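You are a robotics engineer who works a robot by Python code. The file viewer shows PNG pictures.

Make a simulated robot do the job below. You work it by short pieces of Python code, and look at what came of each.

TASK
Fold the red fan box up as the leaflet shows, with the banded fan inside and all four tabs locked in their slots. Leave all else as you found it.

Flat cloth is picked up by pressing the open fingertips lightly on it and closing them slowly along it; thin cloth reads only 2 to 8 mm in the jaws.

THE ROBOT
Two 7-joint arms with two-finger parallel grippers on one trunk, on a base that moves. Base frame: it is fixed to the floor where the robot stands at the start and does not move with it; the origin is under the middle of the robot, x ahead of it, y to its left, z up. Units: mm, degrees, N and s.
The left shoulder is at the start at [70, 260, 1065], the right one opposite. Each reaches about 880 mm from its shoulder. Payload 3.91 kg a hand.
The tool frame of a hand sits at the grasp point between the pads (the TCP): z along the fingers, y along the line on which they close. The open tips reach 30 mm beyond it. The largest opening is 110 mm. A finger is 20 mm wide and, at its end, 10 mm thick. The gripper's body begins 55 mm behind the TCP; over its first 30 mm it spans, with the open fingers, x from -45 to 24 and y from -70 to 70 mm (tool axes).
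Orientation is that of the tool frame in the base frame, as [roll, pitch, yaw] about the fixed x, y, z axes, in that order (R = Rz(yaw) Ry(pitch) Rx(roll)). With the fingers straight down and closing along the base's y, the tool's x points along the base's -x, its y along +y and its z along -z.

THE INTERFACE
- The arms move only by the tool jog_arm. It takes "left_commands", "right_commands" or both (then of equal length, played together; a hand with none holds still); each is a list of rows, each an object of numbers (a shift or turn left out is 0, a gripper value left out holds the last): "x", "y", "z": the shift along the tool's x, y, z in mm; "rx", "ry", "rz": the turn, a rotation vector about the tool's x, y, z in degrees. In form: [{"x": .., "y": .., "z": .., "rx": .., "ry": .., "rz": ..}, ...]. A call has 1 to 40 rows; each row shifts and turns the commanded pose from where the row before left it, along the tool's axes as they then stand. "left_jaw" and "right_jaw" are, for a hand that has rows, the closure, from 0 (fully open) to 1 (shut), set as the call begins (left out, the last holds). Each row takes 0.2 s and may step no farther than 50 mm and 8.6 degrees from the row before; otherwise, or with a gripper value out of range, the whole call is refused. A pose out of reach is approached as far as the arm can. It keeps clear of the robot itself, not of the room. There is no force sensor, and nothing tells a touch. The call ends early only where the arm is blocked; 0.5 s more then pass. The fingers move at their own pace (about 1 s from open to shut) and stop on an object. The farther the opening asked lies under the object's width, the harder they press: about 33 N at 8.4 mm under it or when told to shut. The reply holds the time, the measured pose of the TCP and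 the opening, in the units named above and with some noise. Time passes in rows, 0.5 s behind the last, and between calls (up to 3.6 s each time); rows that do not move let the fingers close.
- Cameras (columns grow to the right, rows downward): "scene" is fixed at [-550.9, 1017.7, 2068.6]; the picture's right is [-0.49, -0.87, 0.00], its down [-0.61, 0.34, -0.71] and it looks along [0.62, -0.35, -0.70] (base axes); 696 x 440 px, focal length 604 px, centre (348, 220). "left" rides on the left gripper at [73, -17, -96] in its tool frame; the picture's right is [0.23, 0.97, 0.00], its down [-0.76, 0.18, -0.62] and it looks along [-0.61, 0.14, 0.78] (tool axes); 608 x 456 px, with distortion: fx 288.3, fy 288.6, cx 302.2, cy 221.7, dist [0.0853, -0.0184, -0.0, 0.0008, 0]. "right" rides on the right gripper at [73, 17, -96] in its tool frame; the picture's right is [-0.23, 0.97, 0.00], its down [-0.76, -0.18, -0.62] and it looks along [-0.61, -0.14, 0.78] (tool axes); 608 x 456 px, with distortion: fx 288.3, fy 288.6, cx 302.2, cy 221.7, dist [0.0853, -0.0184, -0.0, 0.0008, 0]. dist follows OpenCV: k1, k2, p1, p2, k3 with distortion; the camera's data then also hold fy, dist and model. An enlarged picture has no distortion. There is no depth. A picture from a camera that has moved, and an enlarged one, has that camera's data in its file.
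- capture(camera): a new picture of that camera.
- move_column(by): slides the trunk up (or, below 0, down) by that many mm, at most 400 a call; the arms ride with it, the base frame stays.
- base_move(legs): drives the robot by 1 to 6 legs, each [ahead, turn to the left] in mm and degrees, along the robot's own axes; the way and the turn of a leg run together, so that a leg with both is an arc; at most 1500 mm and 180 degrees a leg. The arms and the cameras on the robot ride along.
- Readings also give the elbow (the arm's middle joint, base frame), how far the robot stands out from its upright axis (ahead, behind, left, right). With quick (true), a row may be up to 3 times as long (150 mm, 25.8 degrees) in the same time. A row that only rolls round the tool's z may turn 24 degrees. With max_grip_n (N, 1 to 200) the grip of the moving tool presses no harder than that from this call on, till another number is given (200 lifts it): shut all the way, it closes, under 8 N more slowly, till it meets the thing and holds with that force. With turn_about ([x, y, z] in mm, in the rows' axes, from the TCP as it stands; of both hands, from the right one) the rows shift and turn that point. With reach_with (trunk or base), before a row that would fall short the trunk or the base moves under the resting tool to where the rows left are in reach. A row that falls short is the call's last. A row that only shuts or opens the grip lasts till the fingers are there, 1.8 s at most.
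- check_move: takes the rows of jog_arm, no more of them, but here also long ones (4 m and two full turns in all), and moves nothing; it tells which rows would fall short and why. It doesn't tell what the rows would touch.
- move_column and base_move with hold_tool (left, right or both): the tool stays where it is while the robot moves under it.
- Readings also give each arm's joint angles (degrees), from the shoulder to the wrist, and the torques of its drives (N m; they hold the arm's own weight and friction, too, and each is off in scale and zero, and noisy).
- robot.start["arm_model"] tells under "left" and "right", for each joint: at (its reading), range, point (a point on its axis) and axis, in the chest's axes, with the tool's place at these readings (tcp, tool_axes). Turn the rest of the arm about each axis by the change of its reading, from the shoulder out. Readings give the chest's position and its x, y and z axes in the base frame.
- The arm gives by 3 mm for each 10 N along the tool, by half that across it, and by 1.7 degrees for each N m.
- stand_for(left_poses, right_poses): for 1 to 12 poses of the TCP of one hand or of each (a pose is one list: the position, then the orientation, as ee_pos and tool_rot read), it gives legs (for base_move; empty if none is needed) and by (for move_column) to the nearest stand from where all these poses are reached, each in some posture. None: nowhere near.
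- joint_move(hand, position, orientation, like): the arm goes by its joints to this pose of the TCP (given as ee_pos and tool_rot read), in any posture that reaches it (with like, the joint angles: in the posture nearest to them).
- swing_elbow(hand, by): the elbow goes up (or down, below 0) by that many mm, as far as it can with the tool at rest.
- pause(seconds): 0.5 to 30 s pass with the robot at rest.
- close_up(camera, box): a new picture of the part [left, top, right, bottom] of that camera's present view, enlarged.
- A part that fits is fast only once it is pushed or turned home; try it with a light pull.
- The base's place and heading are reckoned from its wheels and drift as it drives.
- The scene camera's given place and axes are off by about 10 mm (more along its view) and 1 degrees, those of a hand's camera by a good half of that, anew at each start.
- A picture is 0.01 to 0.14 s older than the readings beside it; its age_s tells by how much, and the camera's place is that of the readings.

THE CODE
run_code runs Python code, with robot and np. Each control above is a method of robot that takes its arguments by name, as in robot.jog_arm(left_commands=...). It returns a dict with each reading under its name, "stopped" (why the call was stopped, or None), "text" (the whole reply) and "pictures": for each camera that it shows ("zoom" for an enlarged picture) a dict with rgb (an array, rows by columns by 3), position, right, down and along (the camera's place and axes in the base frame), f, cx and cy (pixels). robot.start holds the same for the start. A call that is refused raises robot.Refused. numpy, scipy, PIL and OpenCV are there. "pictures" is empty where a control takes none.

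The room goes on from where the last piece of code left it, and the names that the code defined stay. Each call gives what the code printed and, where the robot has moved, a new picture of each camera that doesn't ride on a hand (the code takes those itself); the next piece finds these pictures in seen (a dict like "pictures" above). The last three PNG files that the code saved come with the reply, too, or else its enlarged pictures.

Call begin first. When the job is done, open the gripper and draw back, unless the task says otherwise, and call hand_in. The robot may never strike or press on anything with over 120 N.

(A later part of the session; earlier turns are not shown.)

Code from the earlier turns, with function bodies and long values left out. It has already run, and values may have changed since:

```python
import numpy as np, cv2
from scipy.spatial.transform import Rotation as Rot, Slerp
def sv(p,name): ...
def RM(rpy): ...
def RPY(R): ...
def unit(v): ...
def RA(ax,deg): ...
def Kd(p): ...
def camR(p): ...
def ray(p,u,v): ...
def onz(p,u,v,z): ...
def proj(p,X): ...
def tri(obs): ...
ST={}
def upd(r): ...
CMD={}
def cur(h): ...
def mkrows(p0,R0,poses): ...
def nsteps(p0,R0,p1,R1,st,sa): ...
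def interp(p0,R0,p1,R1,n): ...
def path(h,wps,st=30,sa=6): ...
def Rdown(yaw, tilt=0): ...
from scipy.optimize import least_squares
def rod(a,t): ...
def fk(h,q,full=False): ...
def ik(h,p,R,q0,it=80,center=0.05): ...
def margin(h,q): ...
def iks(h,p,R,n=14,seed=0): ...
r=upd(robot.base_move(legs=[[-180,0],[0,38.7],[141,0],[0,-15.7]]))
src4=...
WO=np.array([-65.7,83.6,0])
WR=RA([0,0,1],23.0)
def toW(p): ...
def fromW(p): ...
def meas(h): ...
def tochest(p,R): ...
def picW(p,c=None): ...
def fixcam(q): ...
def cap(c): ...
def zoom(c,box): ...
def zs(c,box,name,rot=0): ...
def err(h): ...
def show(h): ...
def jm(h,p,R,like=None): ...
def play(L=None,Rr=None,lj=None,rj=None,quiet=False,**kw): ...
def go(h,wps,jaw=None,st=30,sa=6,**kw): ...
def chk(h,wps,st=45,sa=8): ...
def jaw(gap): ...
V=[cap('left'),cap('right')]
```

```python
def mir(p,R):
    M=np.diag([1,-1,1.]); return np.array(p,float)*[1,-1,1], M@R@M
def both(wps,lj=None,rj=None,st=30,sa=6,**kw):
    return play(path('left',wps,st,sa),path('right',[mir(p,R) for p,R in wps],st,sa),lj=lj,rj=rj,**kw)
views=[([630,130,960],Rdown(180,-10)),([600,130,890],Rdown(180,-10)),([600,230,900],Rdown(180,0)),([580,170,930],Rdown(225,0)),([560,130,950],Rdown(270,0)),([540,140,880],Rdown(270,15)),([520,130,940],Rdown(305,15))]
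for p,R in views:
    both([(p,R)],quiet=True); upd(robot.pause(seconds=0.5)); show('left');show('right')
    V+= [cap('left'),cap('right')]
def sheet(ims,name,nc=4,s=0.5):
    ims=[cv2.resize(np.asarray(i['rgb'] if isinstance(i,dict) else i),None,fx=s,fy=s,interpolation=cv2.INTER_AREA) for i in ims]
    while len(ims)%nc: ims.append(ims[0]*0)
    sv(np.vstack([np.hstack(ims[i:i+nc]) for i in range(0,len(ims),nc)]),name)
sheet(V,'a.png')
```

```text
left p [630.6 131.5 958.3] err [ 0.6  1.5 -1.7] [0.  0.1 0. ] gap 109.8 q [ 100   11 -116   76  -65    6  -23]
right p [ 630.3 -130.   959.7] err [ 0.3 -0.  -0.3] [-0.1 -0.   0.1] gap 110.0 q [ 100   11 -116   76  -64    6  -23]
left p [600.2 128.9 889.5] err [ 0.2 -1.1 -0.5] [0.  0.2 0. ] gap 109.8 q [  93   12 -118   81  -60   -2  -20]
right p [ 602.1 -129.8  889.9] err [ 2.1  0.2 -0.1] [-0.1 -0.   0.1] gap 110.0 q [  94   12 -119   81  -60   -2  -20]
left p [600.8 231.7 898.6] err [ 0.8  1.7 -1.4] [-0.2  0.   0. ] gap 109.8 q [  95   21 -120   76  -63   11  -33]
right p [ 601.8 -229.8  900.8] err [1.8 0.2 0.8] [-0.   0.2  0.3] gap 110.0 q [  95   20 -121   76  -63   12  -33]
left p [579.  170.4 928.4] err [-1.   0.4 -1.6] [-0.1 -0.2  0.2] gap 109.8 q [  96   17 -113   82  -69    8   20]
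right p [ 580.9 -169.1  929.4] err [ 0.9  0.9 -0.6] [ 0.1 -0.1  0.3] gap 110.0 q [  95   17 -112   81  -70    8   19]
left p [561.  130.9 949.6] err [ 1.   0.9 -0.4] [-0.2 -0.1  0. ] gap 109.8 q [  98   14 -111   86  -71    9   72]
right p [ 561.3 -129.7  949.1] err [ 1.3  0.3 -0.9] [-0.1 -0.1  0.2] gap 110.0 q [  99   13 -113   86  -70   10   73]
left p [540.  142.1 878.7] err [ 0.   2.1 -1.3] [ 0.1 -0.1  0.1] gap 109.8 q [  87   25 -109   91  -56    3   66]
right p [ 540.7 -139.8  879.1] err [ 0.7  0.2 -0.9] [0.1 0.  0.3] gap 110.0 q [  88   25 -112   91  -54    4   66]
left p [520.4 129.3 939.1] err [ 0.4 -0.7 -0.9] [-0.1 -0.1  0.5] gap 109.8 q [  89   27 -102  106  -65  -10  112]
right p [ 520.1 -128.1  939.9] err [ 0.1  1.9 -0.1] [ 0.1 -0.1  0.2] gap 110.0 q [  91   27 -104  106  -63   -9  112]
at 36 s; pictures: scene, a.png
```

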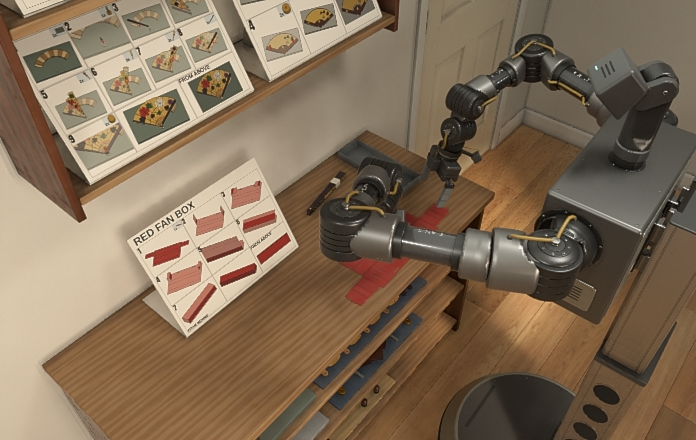

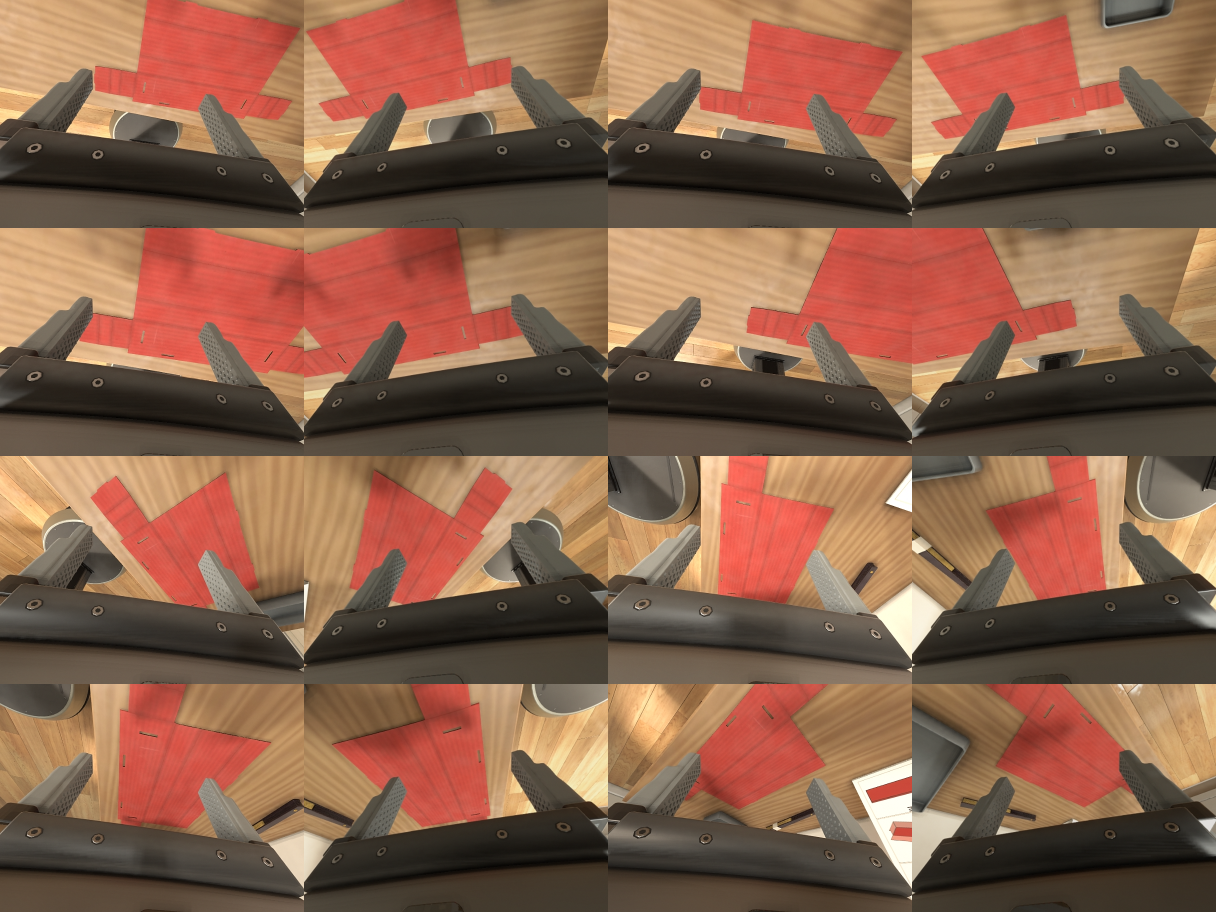

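```python
for p in V[:6]:
    t,R=p['tool']; print(p['cam'],R.T@(p['position']-t), R.T@p['along'], R.T@p['right'])
print(tri([(V[0],600,56),(V[1],304,-3)]),tri([(V[0],584,202),(V[1],413,114)]),tri([(V[0],191,132),(V[1],29,206)]),tri([(V[0],265,202),(V[1],124,238)]))
def ortho(p,z,x0,x1,y0,y1,s=2,grid=20):
    xs=np.arange(x1,x0,-1/s);ys=np.arange(y1,y0,-1/s)
    X,Y=np.meshgrid(xs,ys,indexing='ij');P=np.stack([X,Y,X*0+z],-1).reshape(-1,3)
    C=(P-p['position'])@camR(p).T;K,d=Kd(p)
    x=C[:,0]/C[:,2];y=C[:,1]/C[:,2];r2=x*x+y*y;f=1+d[0]*r2+d[1]*r2*r2
    u=K[0,0]*(x*f+2*d[2]*x*y+d[3]*(r2+2*x*x))+K[0,2];v=K[1,1]*(y*f+d[2]*(r2+2*y*y)+2*d[3]*x*y)+K[1,2]
    u[(C[:,2]<=0)|(r2>2.5)]=-10
    im=cv2.remap(np.asarray(p['rgb']),u.reshape(X.shape).astype('f4'),v.reshape(X.shape).astype('f4'),cv2.INTER_CUBIC)
    if grid:
        for x in range(int(np.ceil(x0/grid))*grid,int(x1),grid):
            r=int(round((x1-x)*s));cv2.line(im,(0,r),(8,r),(0,255,255),1);cv2.putText(im,str(x),(10,r+4),0,0.38,(0,255,255),1)
            for y in range(int(np.ceil(y0/grid))*grid,int(y1),grid): cv2.circle(im,(int(round((y1-y)*s)),r),1,(0,255,255),-1)
        for y in range(int(np.ceil(y0/grid))*grid,int(y1),grid):
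            c=int(round((y1-y)*s));cv2.line(im,(c,0),(c,8),(0,255,255),1);cv2.putText(im,str(y),(c-12,20),0,0.38,(0,255,255),1)
    return im
sv(ortho(V[2],767,440,720,-270,270),'a.png');sv(ortho(V[3],767,440,720,-270,270),'b.png')
```

```text
left [ 73.1  -17.61 -94.03] [-0.61  0.14  0.78] [ 0.22  0.97 -0.  ]
right [ 72.72  16.81 -95.08] [-0.61 -0.14  0.78] [-0.23  0.97  0.  ]
left [ 72.48 -16.16 -94.85] [-0.61  0.14  0.78] [ 0.23  0.97 -0.  ]
right [ 73.24  16.96 -94.69] [-0.61 -0.14  0.78] [-0.23  0.97 -0.  ]
left [ 74.57 -18.37 -93.57] [-0.61  0.14  0.78] [0.23 0.97 0.  ]
right [ 72.11  16.95 -95.8 ] [-0.61 -0.14  0.78] [-0.23  0.97 -0.  ]
(array([ 698.65, -145.39,  754.72]), [8.5, 8.5]) (array([ 569.33, -236.76,  756.68]), [0.8, 0.8]) (array([557.53, 237.48, 757.68]), [1.3, 1.3]) (array([491.51, 147.8 , 757.99]), [0.4, 0.4])
at 36 s; pictures: a.png, b.png
```

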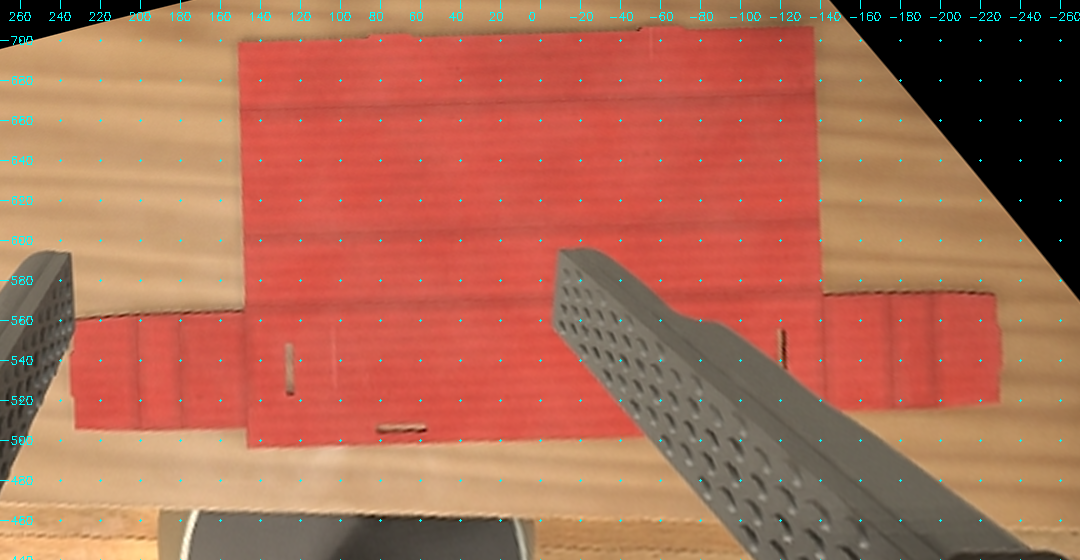

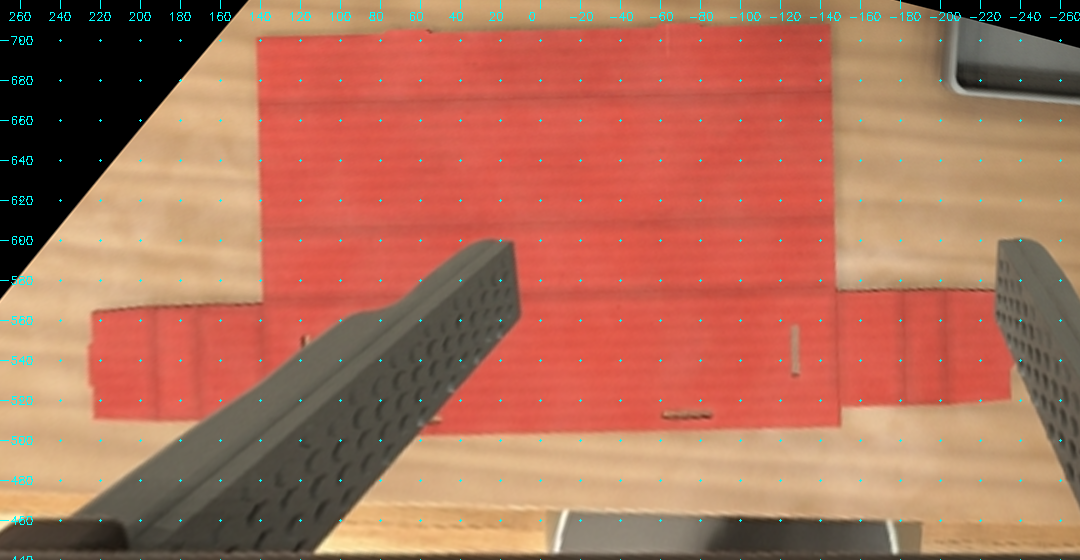

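```python
for p in V[:8]:
    t,R=p['cmd']; print(p['cam'],R.T@(p['position']-t), (R.T@p['along']*1000).round(1), (R.T@p['right']*1000).round(1))
for i in range(3): print(cap('left')['position'])
O=[ortho(p,757,440,720,-270,270,grid=0) for p in V]
sheet(O,'a.png',nc=4,s=0.3)
sv(ortho(V[2],757,440,720,-270,270),'b.png')
```

```text
left [ 73.4  -18.29 -92.56] [-609.3  138.9  780.8] [223.1 974.8   0.8]
right [ 72.36  16.73 -95.89] [-612.9 -140.3  777.6] [-225.2  974.4   -1.7]
left [ 72.97 -17.71 -92.94] [-607.8  140.9  781.5] [226.1 974.1   0.3]
right [ 73.51  16.71 -94.37] [-606.6 -140.4  782.5] [-227.3  973.8   -1.5]
left [ 75.   -17.31 -92.79] [-609.   138.1  781. ] [225.1 974.4   3.2]
right [ 74.15  16.44 -95.37] [-607.3 -138.1  782.3] [-225.7  974.2   -3.3]
left [ 73.92 -19.4  -93.8 ] [-610.2  142.5  779.3] [226.1 974.1  -1.2]
right [ 75.13  17.58 -94.5 ] [-609.6 -140.4  780.2] [-224.4  974.5    0.1]
[ 451.34  197.99 1011.6 ]
[ 451.34  197.99 1011.6 ]
[ 451.34  197.99 1011.6 ]
at 36 s; pictures: a.png, b.png
```

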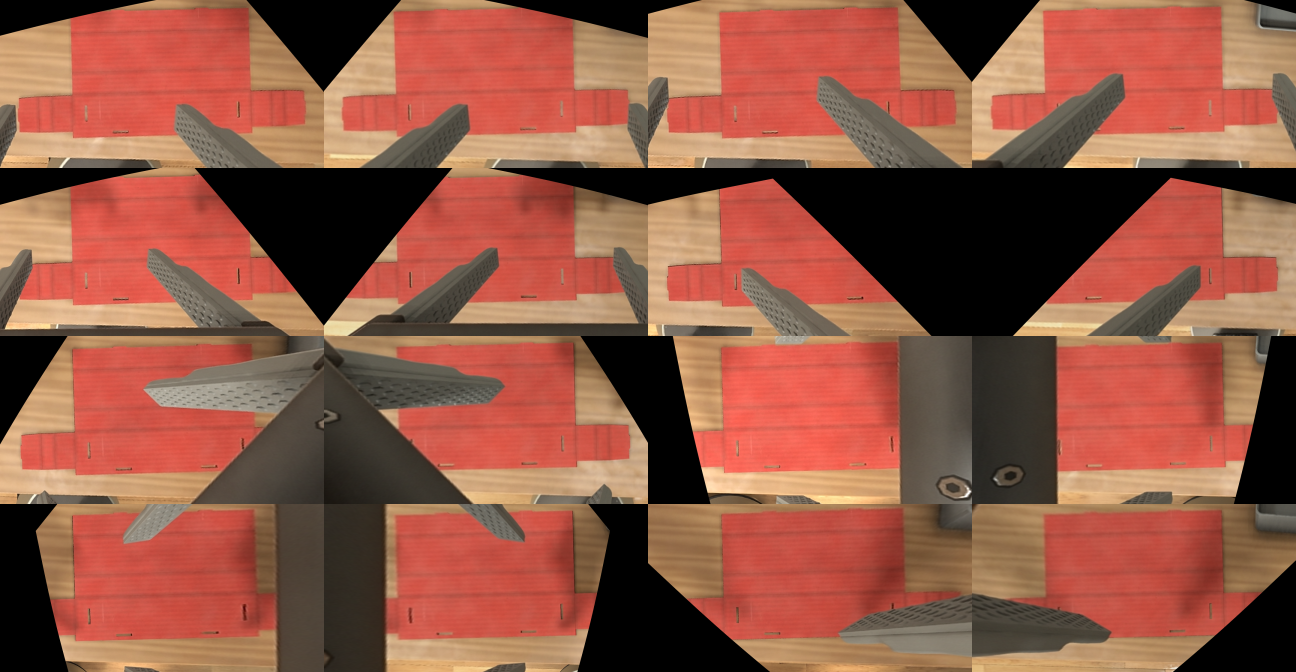

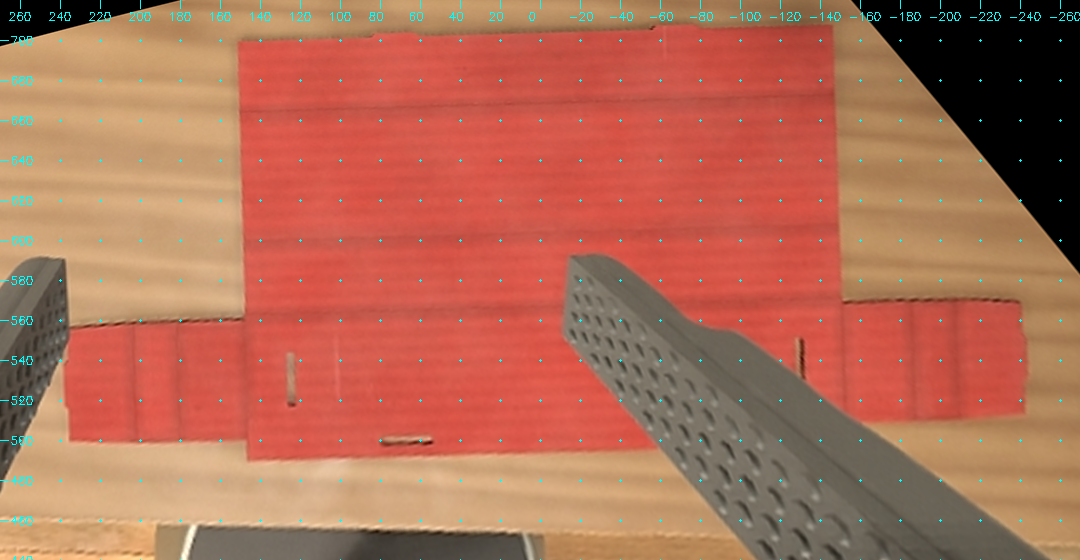

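```python
from scipy.ndimage import map_coordinates
def red(p):
    a=np.asarray(p['rgb']).astype(float); return (a[...,0]-a[...,1])/(a[...,0]+a[...,1]+1)
def mount0(h):
    ps=[p for p in V if p['cam']==h]
    t=np.mean([p['tool'][1].T@(p['position']-p['tool'][0]) for p in ps],0)
    R=Rot.from_matrix([p['tool'][1].T@camR(p).T for p in ps]).mean().as_matrix()
    return t,R
M0={h:mount0(h) for h in('left','right')}
def toolavg(p):
    # mean of the command, the reading, and the pose implied by the picture
    t0,R0=M0[p['cam']];Rp=camR(p).T@R0.T;tp=p['position']-Rp@t0
    t=(p['tool'][0]+tp+p['cmd'][0])/3
    R=Rot.from_matrix([p['tool'][1],Rp,p['cmd'][1]]).mean().as_matrix()
    return t,R
def setcam(p,t,R,m,dv=np.zeros(6)):
    t0,R0=M0[p['cam']];q=dict(p)
    R=Rot.from_rotvec(np.radians(dv[3:])).as_matrix()@R
    Rc=R@Rot.from_rotvec(np.radians(m[3:])).as_matrix()@R0
    q['position']=t+dv[:3]+R@(t0+m[:3]);q['right'],q['down'],q['along']=Rc.T
    return q
TA=[toolavg(p) for p in V];RD=[red(p) for p in V]
def segs(d):
    L,W,a,b,E=d;S=[]
    S.append(((0,-L+4),(0,L-4),(-1,0)))
    for s in(1,-1):
        S+=[((78,s*L),(W-4,s*L),(0,s)),((W,s*95),(W,s*(L-4)),(1,0)),((a,s*(L+5)),(a,s*(L+50)),(-1,0)),((b,s*(L+5)),(b,s*(L+50)),(1,0)),((a+5,s*E),(a+13,s*E),(0,s)),((b-13,s*E),(b-5,s*E),(0,s))]
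    S.append(((W,-45),(W,45),(1,0)))
    return S
def B2W(b,uv,z=None):
    uv=np.atleast_2d(np.array(uv,float));c,s=np.cos(np.radians(b[2])),np.sin(np.radians(b[2]))
    return np.c_[b[0]+c*uv[:,0]-s*uv[:,1],b[1]+s*uv[:,0]+c*uv[:,1],np.full(len(uv),b[3] if z is None else z)]
def edges(q,rd,b,d,w=6):
    out=[];ts=np.linspace(-w,w,49)
    for k,(A,Bb,n) in enumerate(segs(d)):
        A,Bb,n=map(np.array,(A,Bb,n));N=max(2,int(np.linalg.norm(Bb-A)/10))
        for f in np.linspace(0,1,N):
            P=B2W(b,A+(Bb-A)*f+np.outer(ts,n));C=(P-q['position'])@camR(q).T
            if (C[:,2]<1).any() or (np.hypot(C[:,0],C[:,1])/C[:,2]>1.4).any(): continue
            uv=proj(q,P)
            if uv.min()<2 or uv[:,0].max()>rd.shape[1]-3 or uv[:,1].max()>rd.shape[0]-3: continue
            v=map_coordinates(rd,[uv[:,1],uv[:,0]],order=1);i0,o0=v[:6].mean(),v[-6:].mean()
            if i0<0.33 or o0>0.26 or o0<0.09: continue
            th=(i0+o0)/2;j=np.argmax(v<th);fr=(v[j-1]-th)/(v[j-1]-v[j])
            out.append((k,*(uv[j-1]+(uv[j]-uv[j-1])*fr)))
    return np.array(out)
def rays(q,uv):
    K,dd=Kd(q);n=cv2.undistortPoints(uv.reshape(-1,1,2).astype(float),K,dd)[:,0]
    return np.c_[n,np.ones(len(n))]
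def eres(q,E,nr,b,d):
    D=nr@camR(q);P=q['position']+D*((b[3]-q['position'][2])/D[:,2])[:,None]
    c,s=np.cos(np.radians(b[2])),np.sin(np.radians(b[2]));x,y=P[:,0]-b[0],P[:,1]-b[1];U=np.c_[c*x+s*y,-s*x+c*y]
    S=segs(d);A=np.array([s_[0] for s_ in S]);Nn=np.array([s_[2] for s_ in S]);k=E[:,0].astype(int)
    return ((U-A[k])*Nn[k]).sum(1)
x=np.r_[495,0,1.3,757,148.5,209,10,71,238,np.zeros(12+6*len(V))]
def cams(x): return [setcam(p,*TA[i],x[9:15] if p['cam']=='left' else x[15:21],x[21+6*i:27+6*i]) for i,p in enumerate(V)]
for w in (9,5,4):
    Q=cams(x);Es=[edges(q,rd,x[:4],x[4:9],w) for q,rd in zip(Q,RD)];NR=[rays(q,E[:,1:]) for q,E in zip(Q,Es)]
    def f(x):
        Q=cams(x)
        return np.concatenate([eres(q,E,nr,x[:4],x[4:9])/0.8 for q,E,nr in zip(Q,Es,NR)]+[x[9:21]/np.tile([4,4,4,.6,.6,.6],2),x[21:]/np.tile([.5,.5,.5,.1,.1,.1],len(V))])
    s=least_squares(f,x,loss='soft_l1',max_nfev=15);x=s.x
    print(x[:9],x[9:15],x[15:21],np.std(s.fun[:sum(map(len,Es))])*.8,[len(E) for E in Es])
print(np.sqrt(np.diag(np.linalg.inv(s.jac.T@s.jac)))[:21])
XC=x.copy()
```

```text
[496.8   -2.62   1.2  758.81 147.9  207.93  10.3   70.23 236.32] [ 1.03  1.85  0.87 -0.13  0.18  0.33] [-0.32  1.32 -1.52  0.01 -0.04  0.1 ] 0.654839853961204 [69, 64, 75, 72, 46, 46, 38, 36, 66, 60, 62, 48, 49, 62, 47, 61]
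[496.76  -2.5    1.15 759.03 148.   208.01  10.35  70.24 236.43] [ 0.8   1.59  0.68 -0.19  0.25  0.36] [-0.23  1.48 -1.68  0.01 -0.09  0.15] 0.2524371962547675 [76, 68, 79, 76, 52, 47, 38, 38, 66, 64, 69, 52, 68, 67, 66, 64]
[496.8   -2.46   1.14 759.08 148.01 207.96  10.35  70.21 236.43] [ 0.7   1.51  0.64 -0.22  0.28  0.37] [-0.21  1.48 -1.7   0.01 -0.09  0.16] 0.22720858262208551 [76, 70, 81, 76, 55, 47, 41, 39, 67, 65, 71, 53, 70, 70, 66, 65]
[0.46 0.29 0.1  1.42 0.3  0.45 0.12 0.19 0.51 0.55 0.56 1.72 0.06 0.07
 0.11 0.54 0.55 1.73 0.06 0.08 0.11]
at 36 s; pictures: none, as the robot has not moved
```

```python
MT={'left':XC[9:15].copy(),'right':XC[15:21].copy()}
BL=XC[:4].copy()
def fixcam(q):
    h=q['cam']
    if h not in MT: return q
    t0,R0=M0[h];full=picW0(robot.capture(camera=h)['pictures'][h],h) if q.get('model') is None else q
    t,R=toolavg(full);g=setcam(full,t,R,MT[h])
    D=camR(g).T@camR(full)
    o=dict(q);o['position']=g['position']+D@(q['position']-full['position'])
    for k in('right','down','along'):o[k]=D@q[k]
    o['tavg']=(t,R)
    return o
def picW0(p,c):
    q=dict(p);q['position']=toW(p['position'])
    for k in('right','down','along'): q[k]=WR.T@np.array(p[k],float)
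    q['cam']=c;q['tool']=meas(c); q['cmd']=cur(c);return q
both([([550,190,850],Rdown(200,0))]); upd(robot.pause(seconds=0.5))
pl=cap('left');pr=cap('right');sv(pl,'a.png')
def zat(c,X,w,name=None,rot=0):
    p=cap(c) ;u,v=proj(p,X)[0];H,W=p['rgb'].shape[:2];h=w*H/W
    l=np.clip(u-w/2,0,W-w);t=np.clip(v-h/2,0,H-h)
    z=zoom(c,[l,t,l+w,t+h])
    if name: sv(np.rot90(z['rgb'],rot),name)
    return z
z1=zat('left',B2W(BL,(40,200))[0],200,'b.png');z2=zat('left',B2W(BL,(35,125))[0],130,'c.png')
print({k:v for k,v in z1.items() if k not in('rgb','tool','cmd','tavg')}); print(pl['position'],pl['along'])
```

```text
left p [551.6 191.3 848.5] err [ 1.6  1.3 -1.5] [ 0.1 -0.2  0.2] gap 109.8 q [  91   18 -124   85  -57    3   -2]
right p [ 550.9 -188.3  850.2] err [0.9 1.7 0.2] [-0.   0.2  0.1] gap 110.0 q [  93   17 -127   86  -54    5   -1]
{'position': array([614.67, 230.11, 943.44]), 'right': array([ 0.54, -0.84,  0.  ]), 'down': array([-0.66, -0.42,  0.62]), 'along': array([-0.52, -0.34, -0.79]), 'f': 886.3, 'cx': 382.3, 'cy': 430.8, 'age_s': 0.104, 'cam': 'left'}
[614.67 230.11 943.44] [-0.52 -0.34 -0.79]
at 41 s; pictures: scene, a.png, b.png, c.png
```

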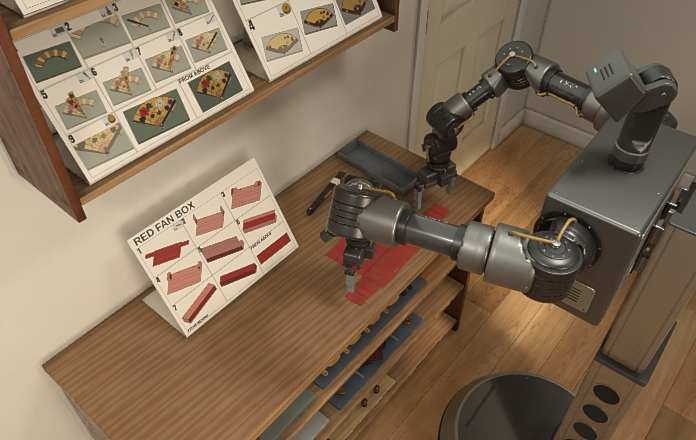

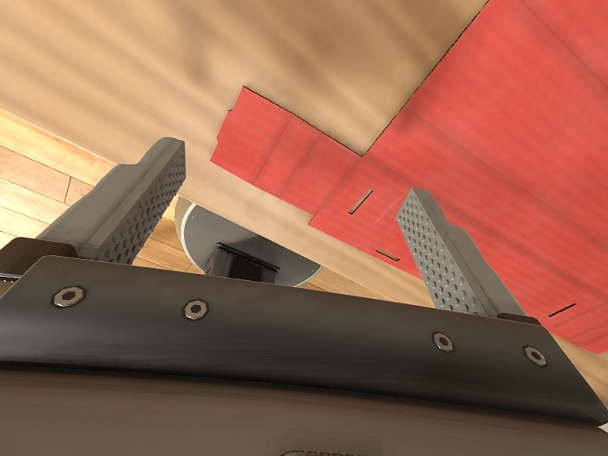

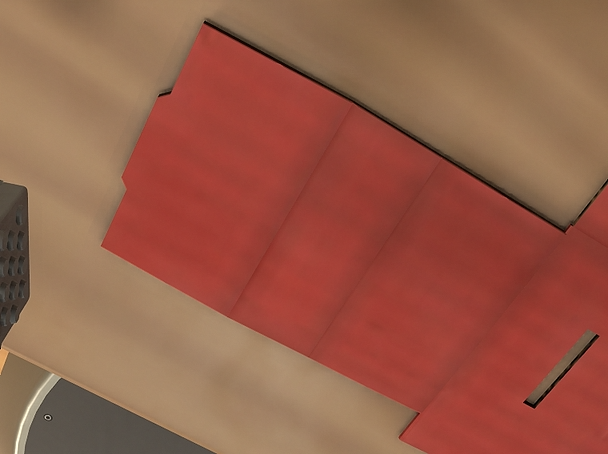

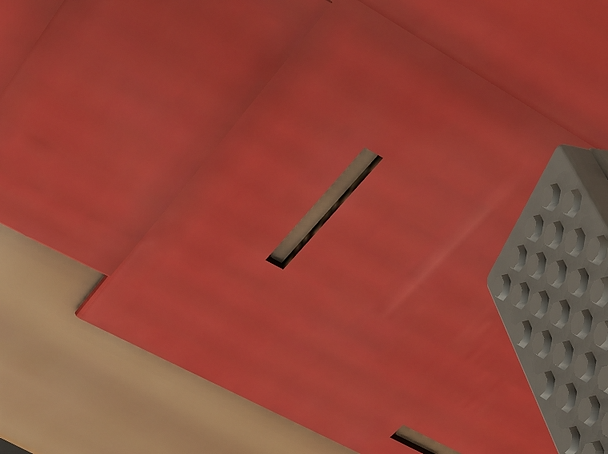

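```python
print('tavg' in pl)
def orthoB(p,b,z,u0,u1,v0,v1,s=6,grid=10):
    q=dict(p);Rb=RA([0,0,1],b[2]);q['position']=Rb.T@(p['position']-np.array([b[0],b[1],0]))
    for k in('right','down','along'):q[k]=Rb.T@p[k]
    return ortho(q,z,u0,u1,v0,v1,s,grid)
z1=zat('left',B2W(BL,(40,170))[0],260)
im=orthoB(z1,BL,759,-10,90,90,250,s=7)
im2=np.clip((im.astype(float)-[130,30,30])*3,0,255)
sv(im,'a.png')
z2=zat('right',B2W(BL,(40,-170))[0],260)
sv(orthoB(z2,BL,759,-10,90,-250,-90,s=7),'b.png')
z3=zat('left',B2W(BL,(10,70))[0],130)
sv(orthoB(z3,BL,759,-10,30,40,100,s=12,grid=5),'c.png')
```

```text
True
at 41 s; pictures: a.png, b.png, c.png
```

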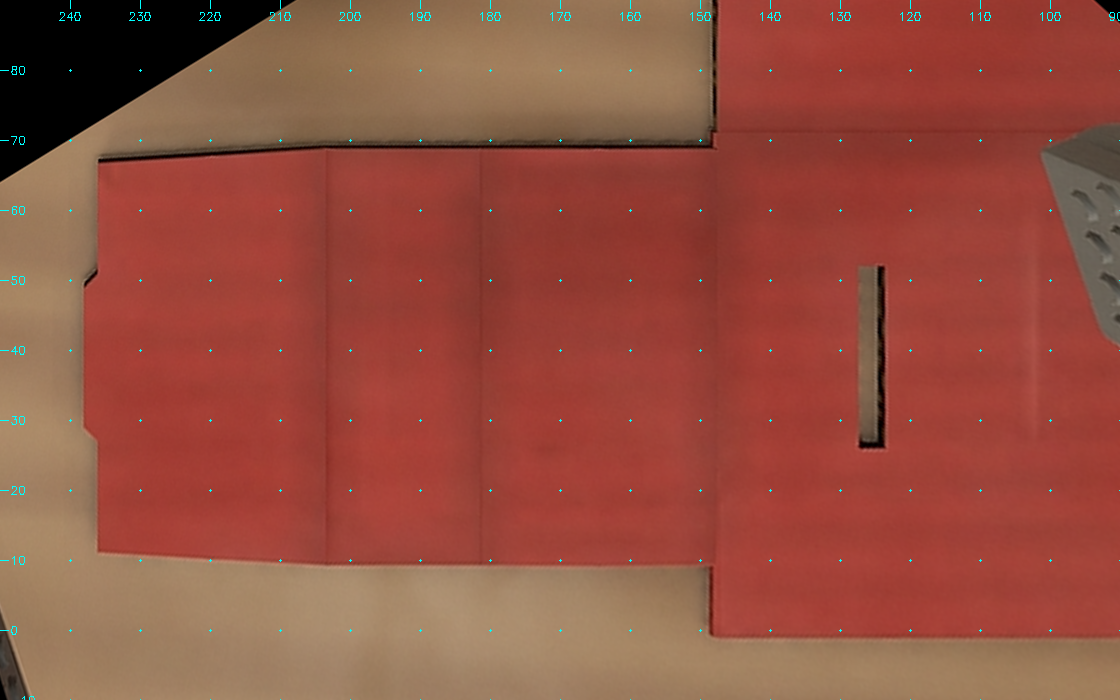

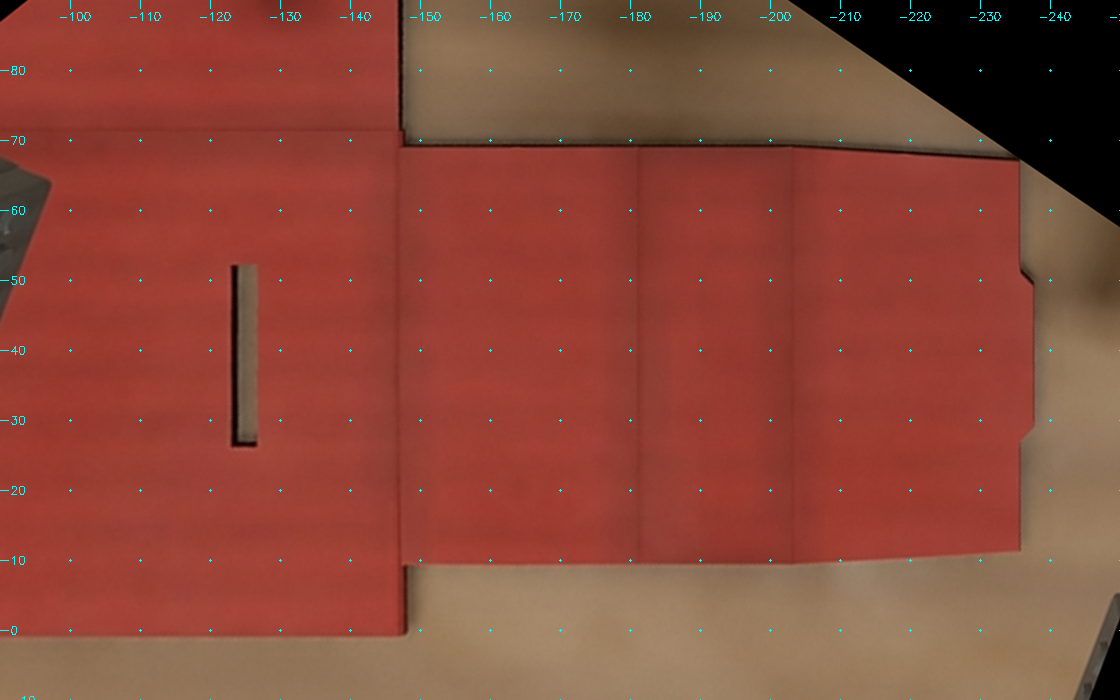

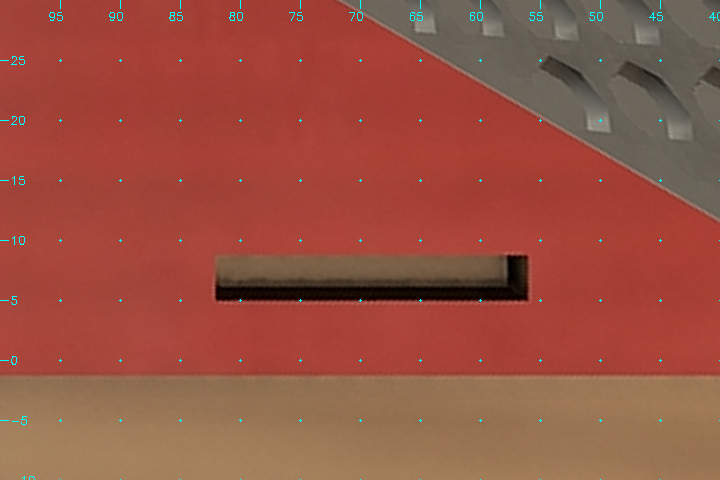

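```python
both([([655,130,850],Rdown(180,-10))],lj=1,rj=1); upd(robot.pause(seconds=0.5))
z1=zat('left',B2W(BL,(140,100))[0],380)
im=orthoB(z1,BL,759,50,220,30,170,s=5);sv(im,'a.png')
sv(cap('left'),'b.png')
Q=cams(XC)
sv(np.vstack([ortho(Q[i],757,430,520,-280,280,s=2,grid=20) for i in (2,3,8,9)]),'c.png')
```

```text
left p [653.9 130.7 849.6] err [-1.1  0.7 -0.4] [-0.1 -0.2 -0. ] gap 0.2 q [  91    5 -127   62  -52    8  -26]
right p [ 655.8 -128.2  851.3] err [0.8 1.8 1.3] [-0.2  0.1  0.1] gap 0.1 q [  92    4 -128   62  -51    9  -26]
at 43 s; pictures: scene, a.png, b.png, c.png
```

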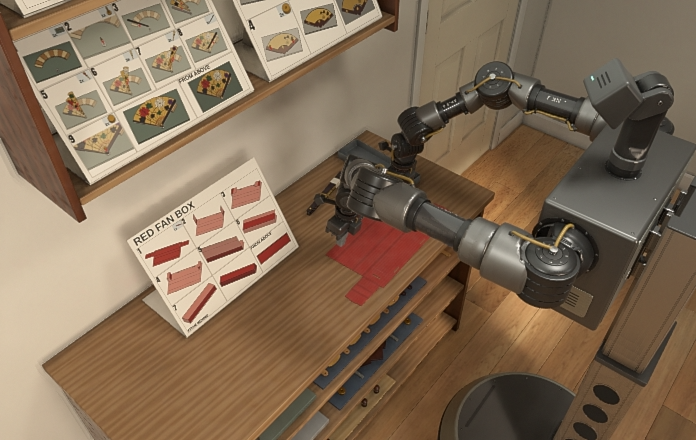

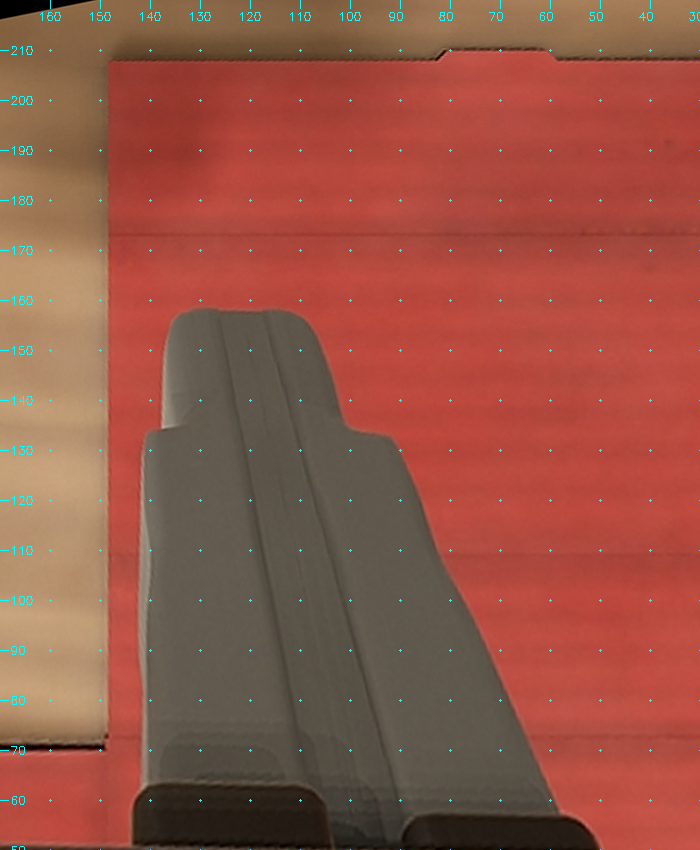

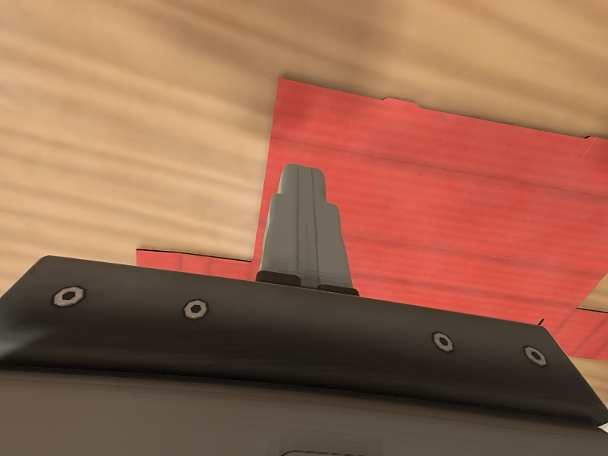

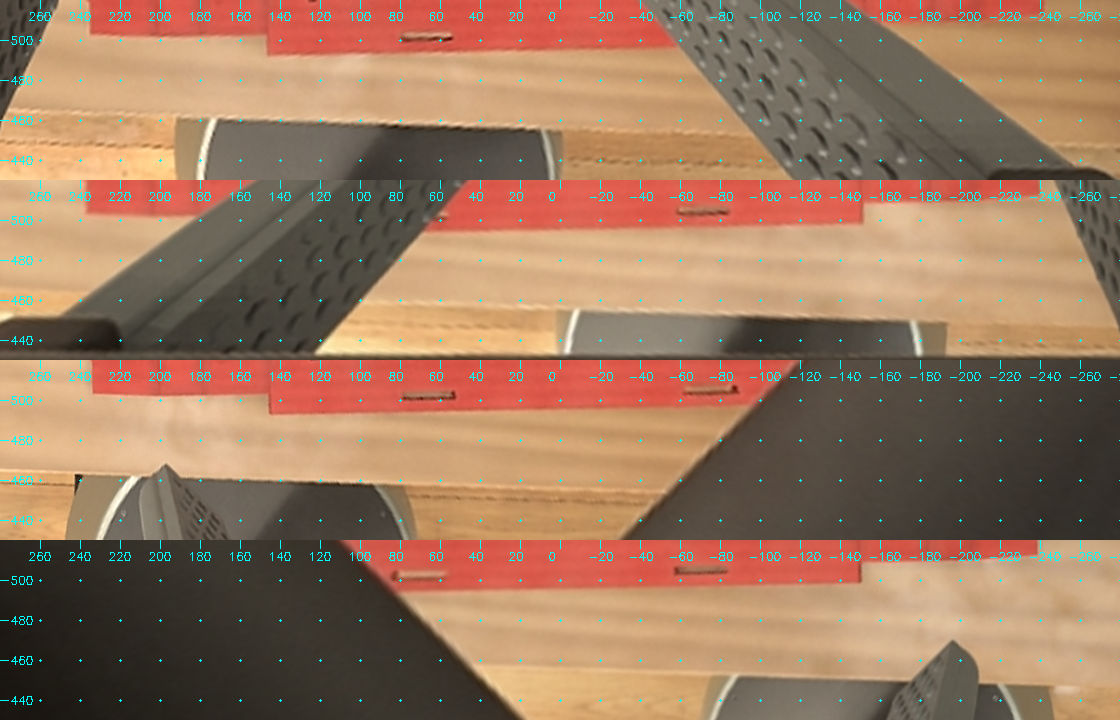

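```python
def Rh(phi,yaw=0,pitch=0):
    # fingers along +x; phi=0: camera (tool x) toward -y; phi turns about +x
    R0=np.array([[0,0,1],[-1,0,0],[0,-1,0.]])
    return RA([0,0,1],yaw)@RA([0,1,0],pitch)@RA([1,0,0],phi)@R0
print(np.linalg.det(Rh(0)))
for X in (425,500,560):
 for dz in (-330,-400,-480,-560):
  for y in (220,125):
    o=iks('left',np.array([X,y,dz]),Rh(90),n=6)
    print(X,dz,y,[(a[0].round().astype(int).tolist(),round(a[1]),a[2].round().astype(int).tolist()) for a in o[:2]])
print(iks('left',np.array([500,220,-400]),Rh(135),n=6)[0])
```

```text
1.0
425 -330 220 [([-18, 20, -37, 126, 41, -10, -3], 18, [-18, 373, -352]), ([-24, 11, -23, 126, 26, -9, -4], 18, [-53, 319, -354])]
425 -330 125 [([-16, 6, -43, 121, 43, -7, -15], 23, [-15, 277, -369])]
425 -400 220 [([-24, 8, -20, 113, 21, 3, 0], 31, [-57, 304, -355])]
425 -400 125 [([-18, 4, -38, 108, 37, 4, -7], 27, [-25, 269, -367]), ([-25, -8, -19, 109, 14, 7, -14], 15, [-62, 195, -350])]
425 -480 220 [([-13, 19, -43, 93, 47, 10, 17], 37, [8, 361, -361]), ([-23, 2, -12, 96, 13, 17, 1], 25, [-47, 269, -361])]
425 -480 125 [([-12, 7, -46, 88, 48, 13, 8], 30, [15, 284, -375]), ([-18, -1, -30, 91, 29, 18, -1], 22, [-22, 241, -368])]
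425 -560 220 [([-9, 12, -41, 70, 47, 24, 27], 35, [32, 316, -373]), ([-17, -8, 9, 75, -13, 32, -12], 15, [-8, 209, -368])]
425 -560 125 [([-8, 1, -42, 64, 48, 26, 20], 24, [41, 243, -378]), ([-14, -6, -21, 69, 22, 33, 2], 17, [8, 208, -371])]
500 -330 220 [([-6, 20, -36, 118, 40, -16, 2], 26, [55, 370, -363]), ([-12, 10, -22, 118, 24, -14, -1], 26, [22, 315, -372])]
500 -330 125 [([-5, 5, -41, 113, 42, -12, -10], 28, [59, 274, -379]), ([-13, -7, -23, 114, 21, -10, -16], 16, [15, 201, -371])]
500 -400 220 [([-4, 22, -44, 104, 46, -6, 12], 38, [70, 382, -359]), ([-13, 7, -19, 105, 20, -1, 2], 30, [13, 297, -373])]
500 -400 125 [([-8, 3, -36, 100, 36, -1, -3], 26, [45, 263, -379]), ([-14, -9, -17, 101, 14, 3, -12], 14, [9, 191, -368])]
500 -480 220 [([-12, 0, -9, 88, 10, 14, 1], 23, [20, 257, -376])]
500 -480 125 [([-8, -3, -27, 83, 27, 15, 1], 20, [43, 229, -377]), ([-12, -21, 7, 84, -11, 17, -23], 2, [27, 128, -353])]
500 -560 220 [([-7, -4, 1, 66, -1, 30, -5], 19, [58, 231, -378]), ([-4, -12, 21, 65, -25, 28, -23], 11, [70, 191, -373])]
500 -560 125 [([-4, -8, -18, 60, 21, 32, 3], 15, [76, 200, -375]), ([-5, -17, 10, 61, -14, 33, -24], 6, [72, 152, -364])]
560 -330 220 [([3, 19, -37, 109, 38, -18, 8], 35, [112, 368, -361]), ([-3, 10, -21, 110, 23, -16, 2], 33, [81, 311, -376])]
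560 -330 125 [([3, 5, -39, 105, 41, -15, -5], 28, [117, 273, -376]), ([-3, -6, -23, 106, 23, -12, -12], 17, [79, 210, -376])]
560 -400 220 [([-5, 6, -17, 97, 17, -3, 4], 29, [70, 289, -378])]
560 -400 125 [([1, 2, -35, 92, 35, -2, 1], 25, [100, 256, -378])]
560 -480 220 [([-4, -3, -4, 80, 4, 13, -2], 20, [76, 239, -379])]
560 -480 125 [([-1, -5, -22, 75, 23, 15, 1], 18, [96, 214, -376])]
560 -560 220 [([9, 6, -40, 49, 42, 23, 33], 29, [152, 282, -370]), ([3, -6, 5, 56, -5, 31, -8], 17, [120, 226, -375])]
560 -560 125 [([6, -11, -10, 50, 14, 34, -2], 12, [136, 185, -366]), ([6, -16, 13, 50, -14, 34, -25], 7, [136, 159, -360])]
(array([ -6.44,  19.12, -38.2 , 104.17,  40.2 ,  -4.78, -34.88]), np.float64(39.83281182542427), array([  53.51,  365.86, -364.09]))
at 43 s; pictures: none, as the robot has not moved
```

```python
def Bp(b,u,v,z): return B2W(b,(u,v),z)[0]
def avg(hs=('left','right'),n=4):
    E={h:[] for h in hs};T={h:[] for h in hs}
    for i in range(n):
        upd(robot.pause(seconds=0.5))
        for h in hs: E[h].append(np.r_[err(h)]);T[h].append(ST[h+'_joint torques'])
    return {h:(np.mean(E[h],0),np.mean(T[h],0)) for h in hs}
def force(h,dt):
    q=ST[h+'_joint angles'];pp,RR,pts,axs=fk(h,q,True)
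    J=np.cross(axs,pp+RR[:,2]*25-pts)/1000
    return -np.linalg.lstsq(J,dt,rcond=None)[0]
Rp=Rdown(180+BL[2],0)
play(path('left',[(Bp(BL,130,110,759+30+12),Rp)],st=15),path('right',[(Bp(BL,130,-110,759+30+12),Rp)],st=15))
ref=None
for dz in (6,4,2,1,0,-1,-2):
    play(path('left',[(Bp(BL,130,110,789+dz),Rp)],st=3),path('right',[(Bp(BL,130,-110,789+dz),Rp)],st=3),quiet=True)
    a=avg()
    if ref is None: ref=a
    print(dz,*[f"{h} {a[h][0][:3].round(1)} F {force(h,a[h][1]-ref[h][1]).round(1)}" for h in a])
    if max(force(h,a[h][1]-ref[h][1])[2] for h in a)>12: break
```

```text
left p [624.5 111.8 800.1] err [-0.1  1.7 -0.9] [0.2 0.  0.1] gap 0.2 q [  83   -2 -128   47  -56   18  -31]
right p [ 629.6 -108.4  800.5] err [ 0.6  1.4 -0.5] [ 0.  -0.3  0.1] gap 0.1 q [  82   -3 -126   44  -58   18  -37]
6 left [-0.2  2.  -2. ] F [-0. -0. -0.] right [ 1.1  0.4 -0.1] F [-0. -0. -0.]
4 left [ 1.1  1.8 -1.8] F [-0.1  0.1  1. ] right [ 1.3  1.  -0.9] F [0.2 0.  0.1]
2 left [1.1 1.8 0.1] F [-0.2  0.2  4.7] right [1.3 1.  1. ] F [-0.1  0.2  4.9]
1 left [1.1 1.8 1.1] F [-0.1  0.2  6.4] right [1.3 1.  2. ] F [-0.3  0.1  7.5]
0 left [0.9 1.8 2. ] F [0.3 1.4 9.3] right [1.  1.1 3. ] F [ 3.3 -0.3  6.5]
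-1 left [0.9 1.8 3. ] F [ 0.6  1.6 11. ] right [1.  1.1 4. ] F [ 1.4 -1.7  9.3]
-2 left [0.9 1.8 4. ] F [-1.3  0.7 13.2] right [1.  1.1 4.9] F [ 1.9 -1.5 11.3]
at 62 s; pictures: scene
```

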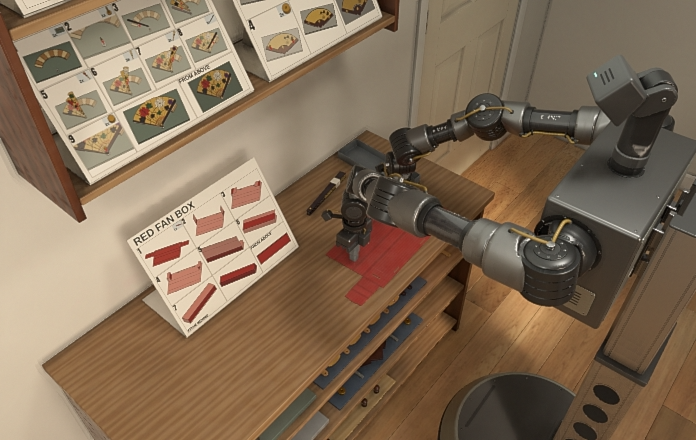

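```python
BT=np.array([424.5,-1,-1.86,761.5])
L=[];Rr=[]
for f in np.r_[0,np.linspace(0,1,16)]:
    b=BL+(BT-BL)*f;Rp=Rdown(180+b[2],0)
    L.append((Bp(b,130,110,790.5),Rp));Rr.append((Bp(b,130,-110,790),Rp))
play(L,Rr)
a=avg(n=2);print(*[f"{h} {a[h][0][:3].round(1)} F {force(h,a[h][1]-ref[h][1]).round(1)}" for h in a])
play(path('left',[(cur('left')[0]+[0,0,15],None),([520,150,880],Rdown(180,0))],st=15),path('right',[(cur('right')[0]+[0,0,15],None),([520,-150,880],Rdown(180,0))],st=15))
play(lj=0,rj=0);upd(robot.pause(seconds=0.5))
V2=[cap('left'),cap('right')];sv(V2[0],'a.png');sv(V2[1],'b.png')
```

```text
left p [559.9 105.3 791.9] err [1.9 0.6 1.4] [-0.1 -0.1 -0. ] gap 0.2 q [  83    5 -123   70  -56    4  -23]
right p [ 551.7 -114.5  791.9] err [0.9 0.7 1.9] [ 0.2 -0.3  0.5] gap 0.1 q [  82    8 -118   73  -59    1  -22]
left [1.8 0.5 1.4] F [4.7 1.  7.1] right [0.9 0.7 1.9] F [9.2 0.1 6.7]
left p [521.3 151.2 876.8] err [ 1.3  1.2 -3.2] [ 0.4 -0.2  0.1] gap 0.2 q [  92   16 -118   93  -63    0  -14]
right p [ 521.3 -150.3  880.1] err [ 1.3 -0.3  0.1] [ 0.  -0.1  0.2] gap 0.1 q [  90   18 -114   93  -66   -1  -15]
left p [521.4 151.1 877. ] err [ 1.4  1.1 -3. ] [0.1 0.  0.1] gap 110.0 q [  92   17 -118   93  -63    0  -14]
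right p [ 521.7 -150.3  879.9] err [ 1.7 -0.3 -0.1] [ 0.  -0.1  0.2] gap 109.8 q [  90   18 -115   93  -66   -1  -16]
at 71 s; pictures: scene, a.png, b.png
```

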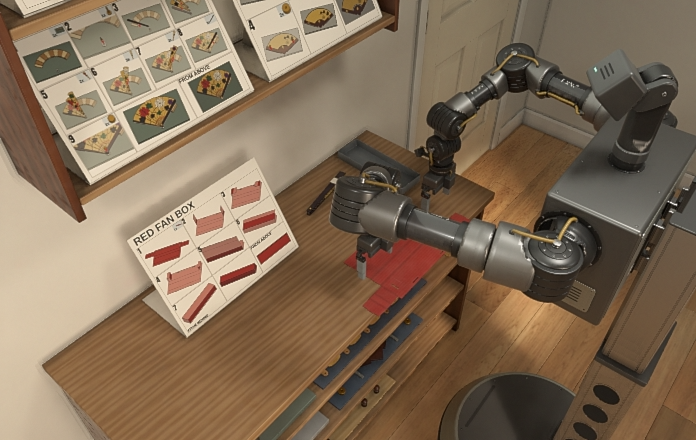

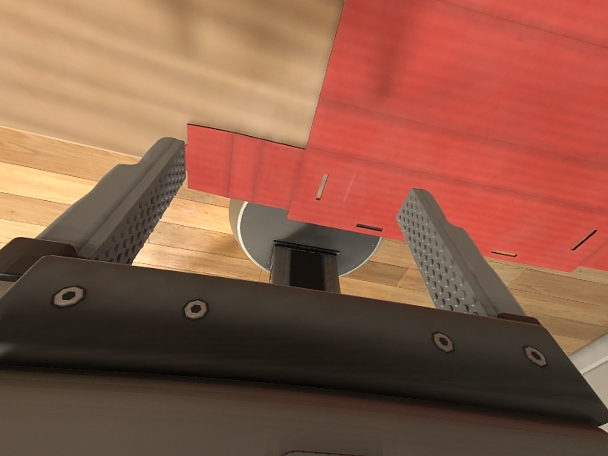

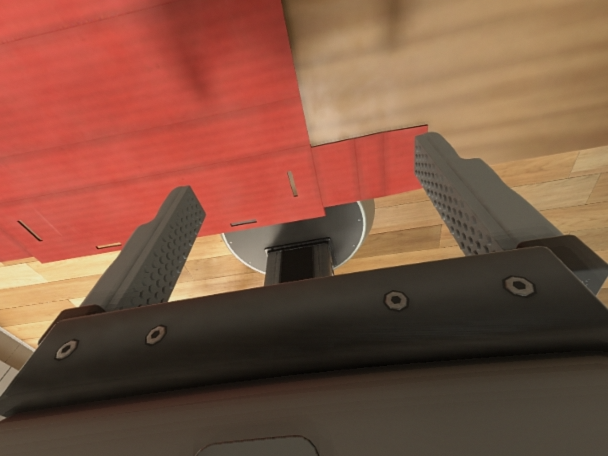

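```python
def srcpose(p,w):
    t0,R0=M0[p['cam']];Rp=camR(p).T@R0.T;tp=p['position']-Rp@t0
    w=np.array(w,float);t=(w[0]*p['cmd'][0]+w[1]*p['tool'][0]+w[2]*tp)/w.sum()
    return t,Rot.from_matrix([p['cmd'][1],p['tool'][1],Rp]).mean(weights=w).as_matrix()
for w in ([1,0,0],[0,1,0],[0,0,1],[1,1,0],[0,1,1],[1,0,1],[1,1,1]):
    TA=[srcpose(p,w) for p in V]
    def f2(y):
        x=np.r_[y,np.zeros(6*len(V))];Q=cams(x)
        return np.concatenate([eres(q,E,nr,x[:4],x[4:9])/0.8 for q,E,nr in zip(Q,Es,NR)]+[x[9:21]/np.tile([4,4,4,.6,.6,.6],2)])
    s=least_squares(f2,XC[:21]);print(w,round(np.std(s.fun)*.8,3),s.x[:4],s.x[9:15],s.x[15:21])
```

```text
[1, 0, 0] 1.209 [495.78  -2.83   1.19 765.44] [ 1.06  1.19 -3.75 -0.22 -0.02  0.3 ] [-0.29  1.41 -6.42  0.01 -0.27 -0.01]
[0, 1, 0] 0.787 [496.04  -1.92   1.16 761.88] [ 1.97  0.34 -2.72 -0.31  0.1   0.39] [-1.47  2.5  -5.75  0.08  0.14  0.25]
[0, 0, 1] 0.902 [495.2   -2.53   1.38 763.47] [ 1.13 -0.32 -7.12 -0.15  0.29  0.19] [ 0.94  2.33 -8.14  0.03 -0.09 -0.04]
[1, 1, 0] 0.875 [495.92  -2.38   1.18 763.62] [ 1.53  0.77 -3.17 -0.27  0.04  0.35] [-0.85  1.95 -6.02  0.05 -0.07  0.12]
[0, 1, 1] 0.721 [495.62  -2.23   1.27 762.67] [ 1.56  0.   -4.9  -0.23  0.19  0.29] [-0.25  2.41 -6.93  0.05  0.02  0.1 ]
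[1, 0, 1] 0.88 [495.5   -2.68   1.29 764.4 ] [ 1.13  0.44 -5.34 -0.19  0.13  0.24] [ 0.35  1.87 -7.19  0.02 -0.18 -0.03]
[1, 1, 1] 0.771 [495.69  -2.43   1.25 763.55] [ 1.41  0.4  -4.45 -0.23  0.12  0.29] [-0.24  2.08 -6.69  0.04 -0.08  0.06]
at 71 s; pictures: none, as the robot has not moved
```

```python
def toolavg(p): return srcpose(p,[0.2,1,0.7])
TA=[toolavg(p) for p in V];x=XC.copy()
def f(x):
    Q=cams(x)
    return np.concatenate([eres(q,E,nr,x[:4],x[4:9])/0.8 for q,E,nr in zip(Q,Es,NR)]+[[(x[3]-761.5)/0.2],x[9:21]/np.tile([4,4,4,.6,.6,.6],2),x[21:]/np.tile([.5,.5,.5,.1,.1,.1],len(V))])
s=least_squares(f,x,loss='soft_l1',max_nfev=15);XC=s.x;print(XC[:9],XC[9:15],XC[15:21])
MT={'left':XC[9:15].copy(),'right':XC[15:21].copy()};DIM=XC[4:9].copy()
def fitblank(ps,b0,use=None):
    b=np.array(b0,float)
    for w in(8,4,3):
        Ee=[edges(p,red(p),b,DIM,w) for p in ps]
        if use is not None: Ee=[E[np.isin(E[:,0],use)] for E in Ee]
        Nr=[rays(p,E[:,1:]) for p,E in zip(ps,Ee)]
        s=least_squares(lambda y:np.concatenate([eres(p,E,n,np.r_[y,b[3]],DIM) for p,E,n in zip(ps,Ee,Nr)]),b[:3],loss='soft_l1',f_scale=.5);b[:3]=s.x
    print('fit',b,'rms',np.std(s.fun).round(2),len(s.fun));return b
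V2=[cap('left'),cap('right')]
fitblank(V2[:1],BT);fitblank(V2[1:],BT);BL=fitblank(V2,BT)
sv(np.vstack([orthoB(p,BL,759.5,-20,90,-260,260,s=2,grid=20) for p in V2]),'a.png')
```

```text
[496.38  -2.38   1.16 761.45 148.27 208.33  10.38  70.34 236.86] [ 0.78  1.17 -2.53 -0.2   0.29  0.36] [-0.22  1.87 -4.62  0.02 -0.06  0.18]
fit [429.93  -3.55  -0.9  761.5 ] rms 0.37 31
fit [429.44  -3.47  -1.13 761.5 ] rms 0.57 16
fit [429.83  -3.58  -0.96 761.5 ] rms 0.51 46
at 71 s; pictures: a.png
```

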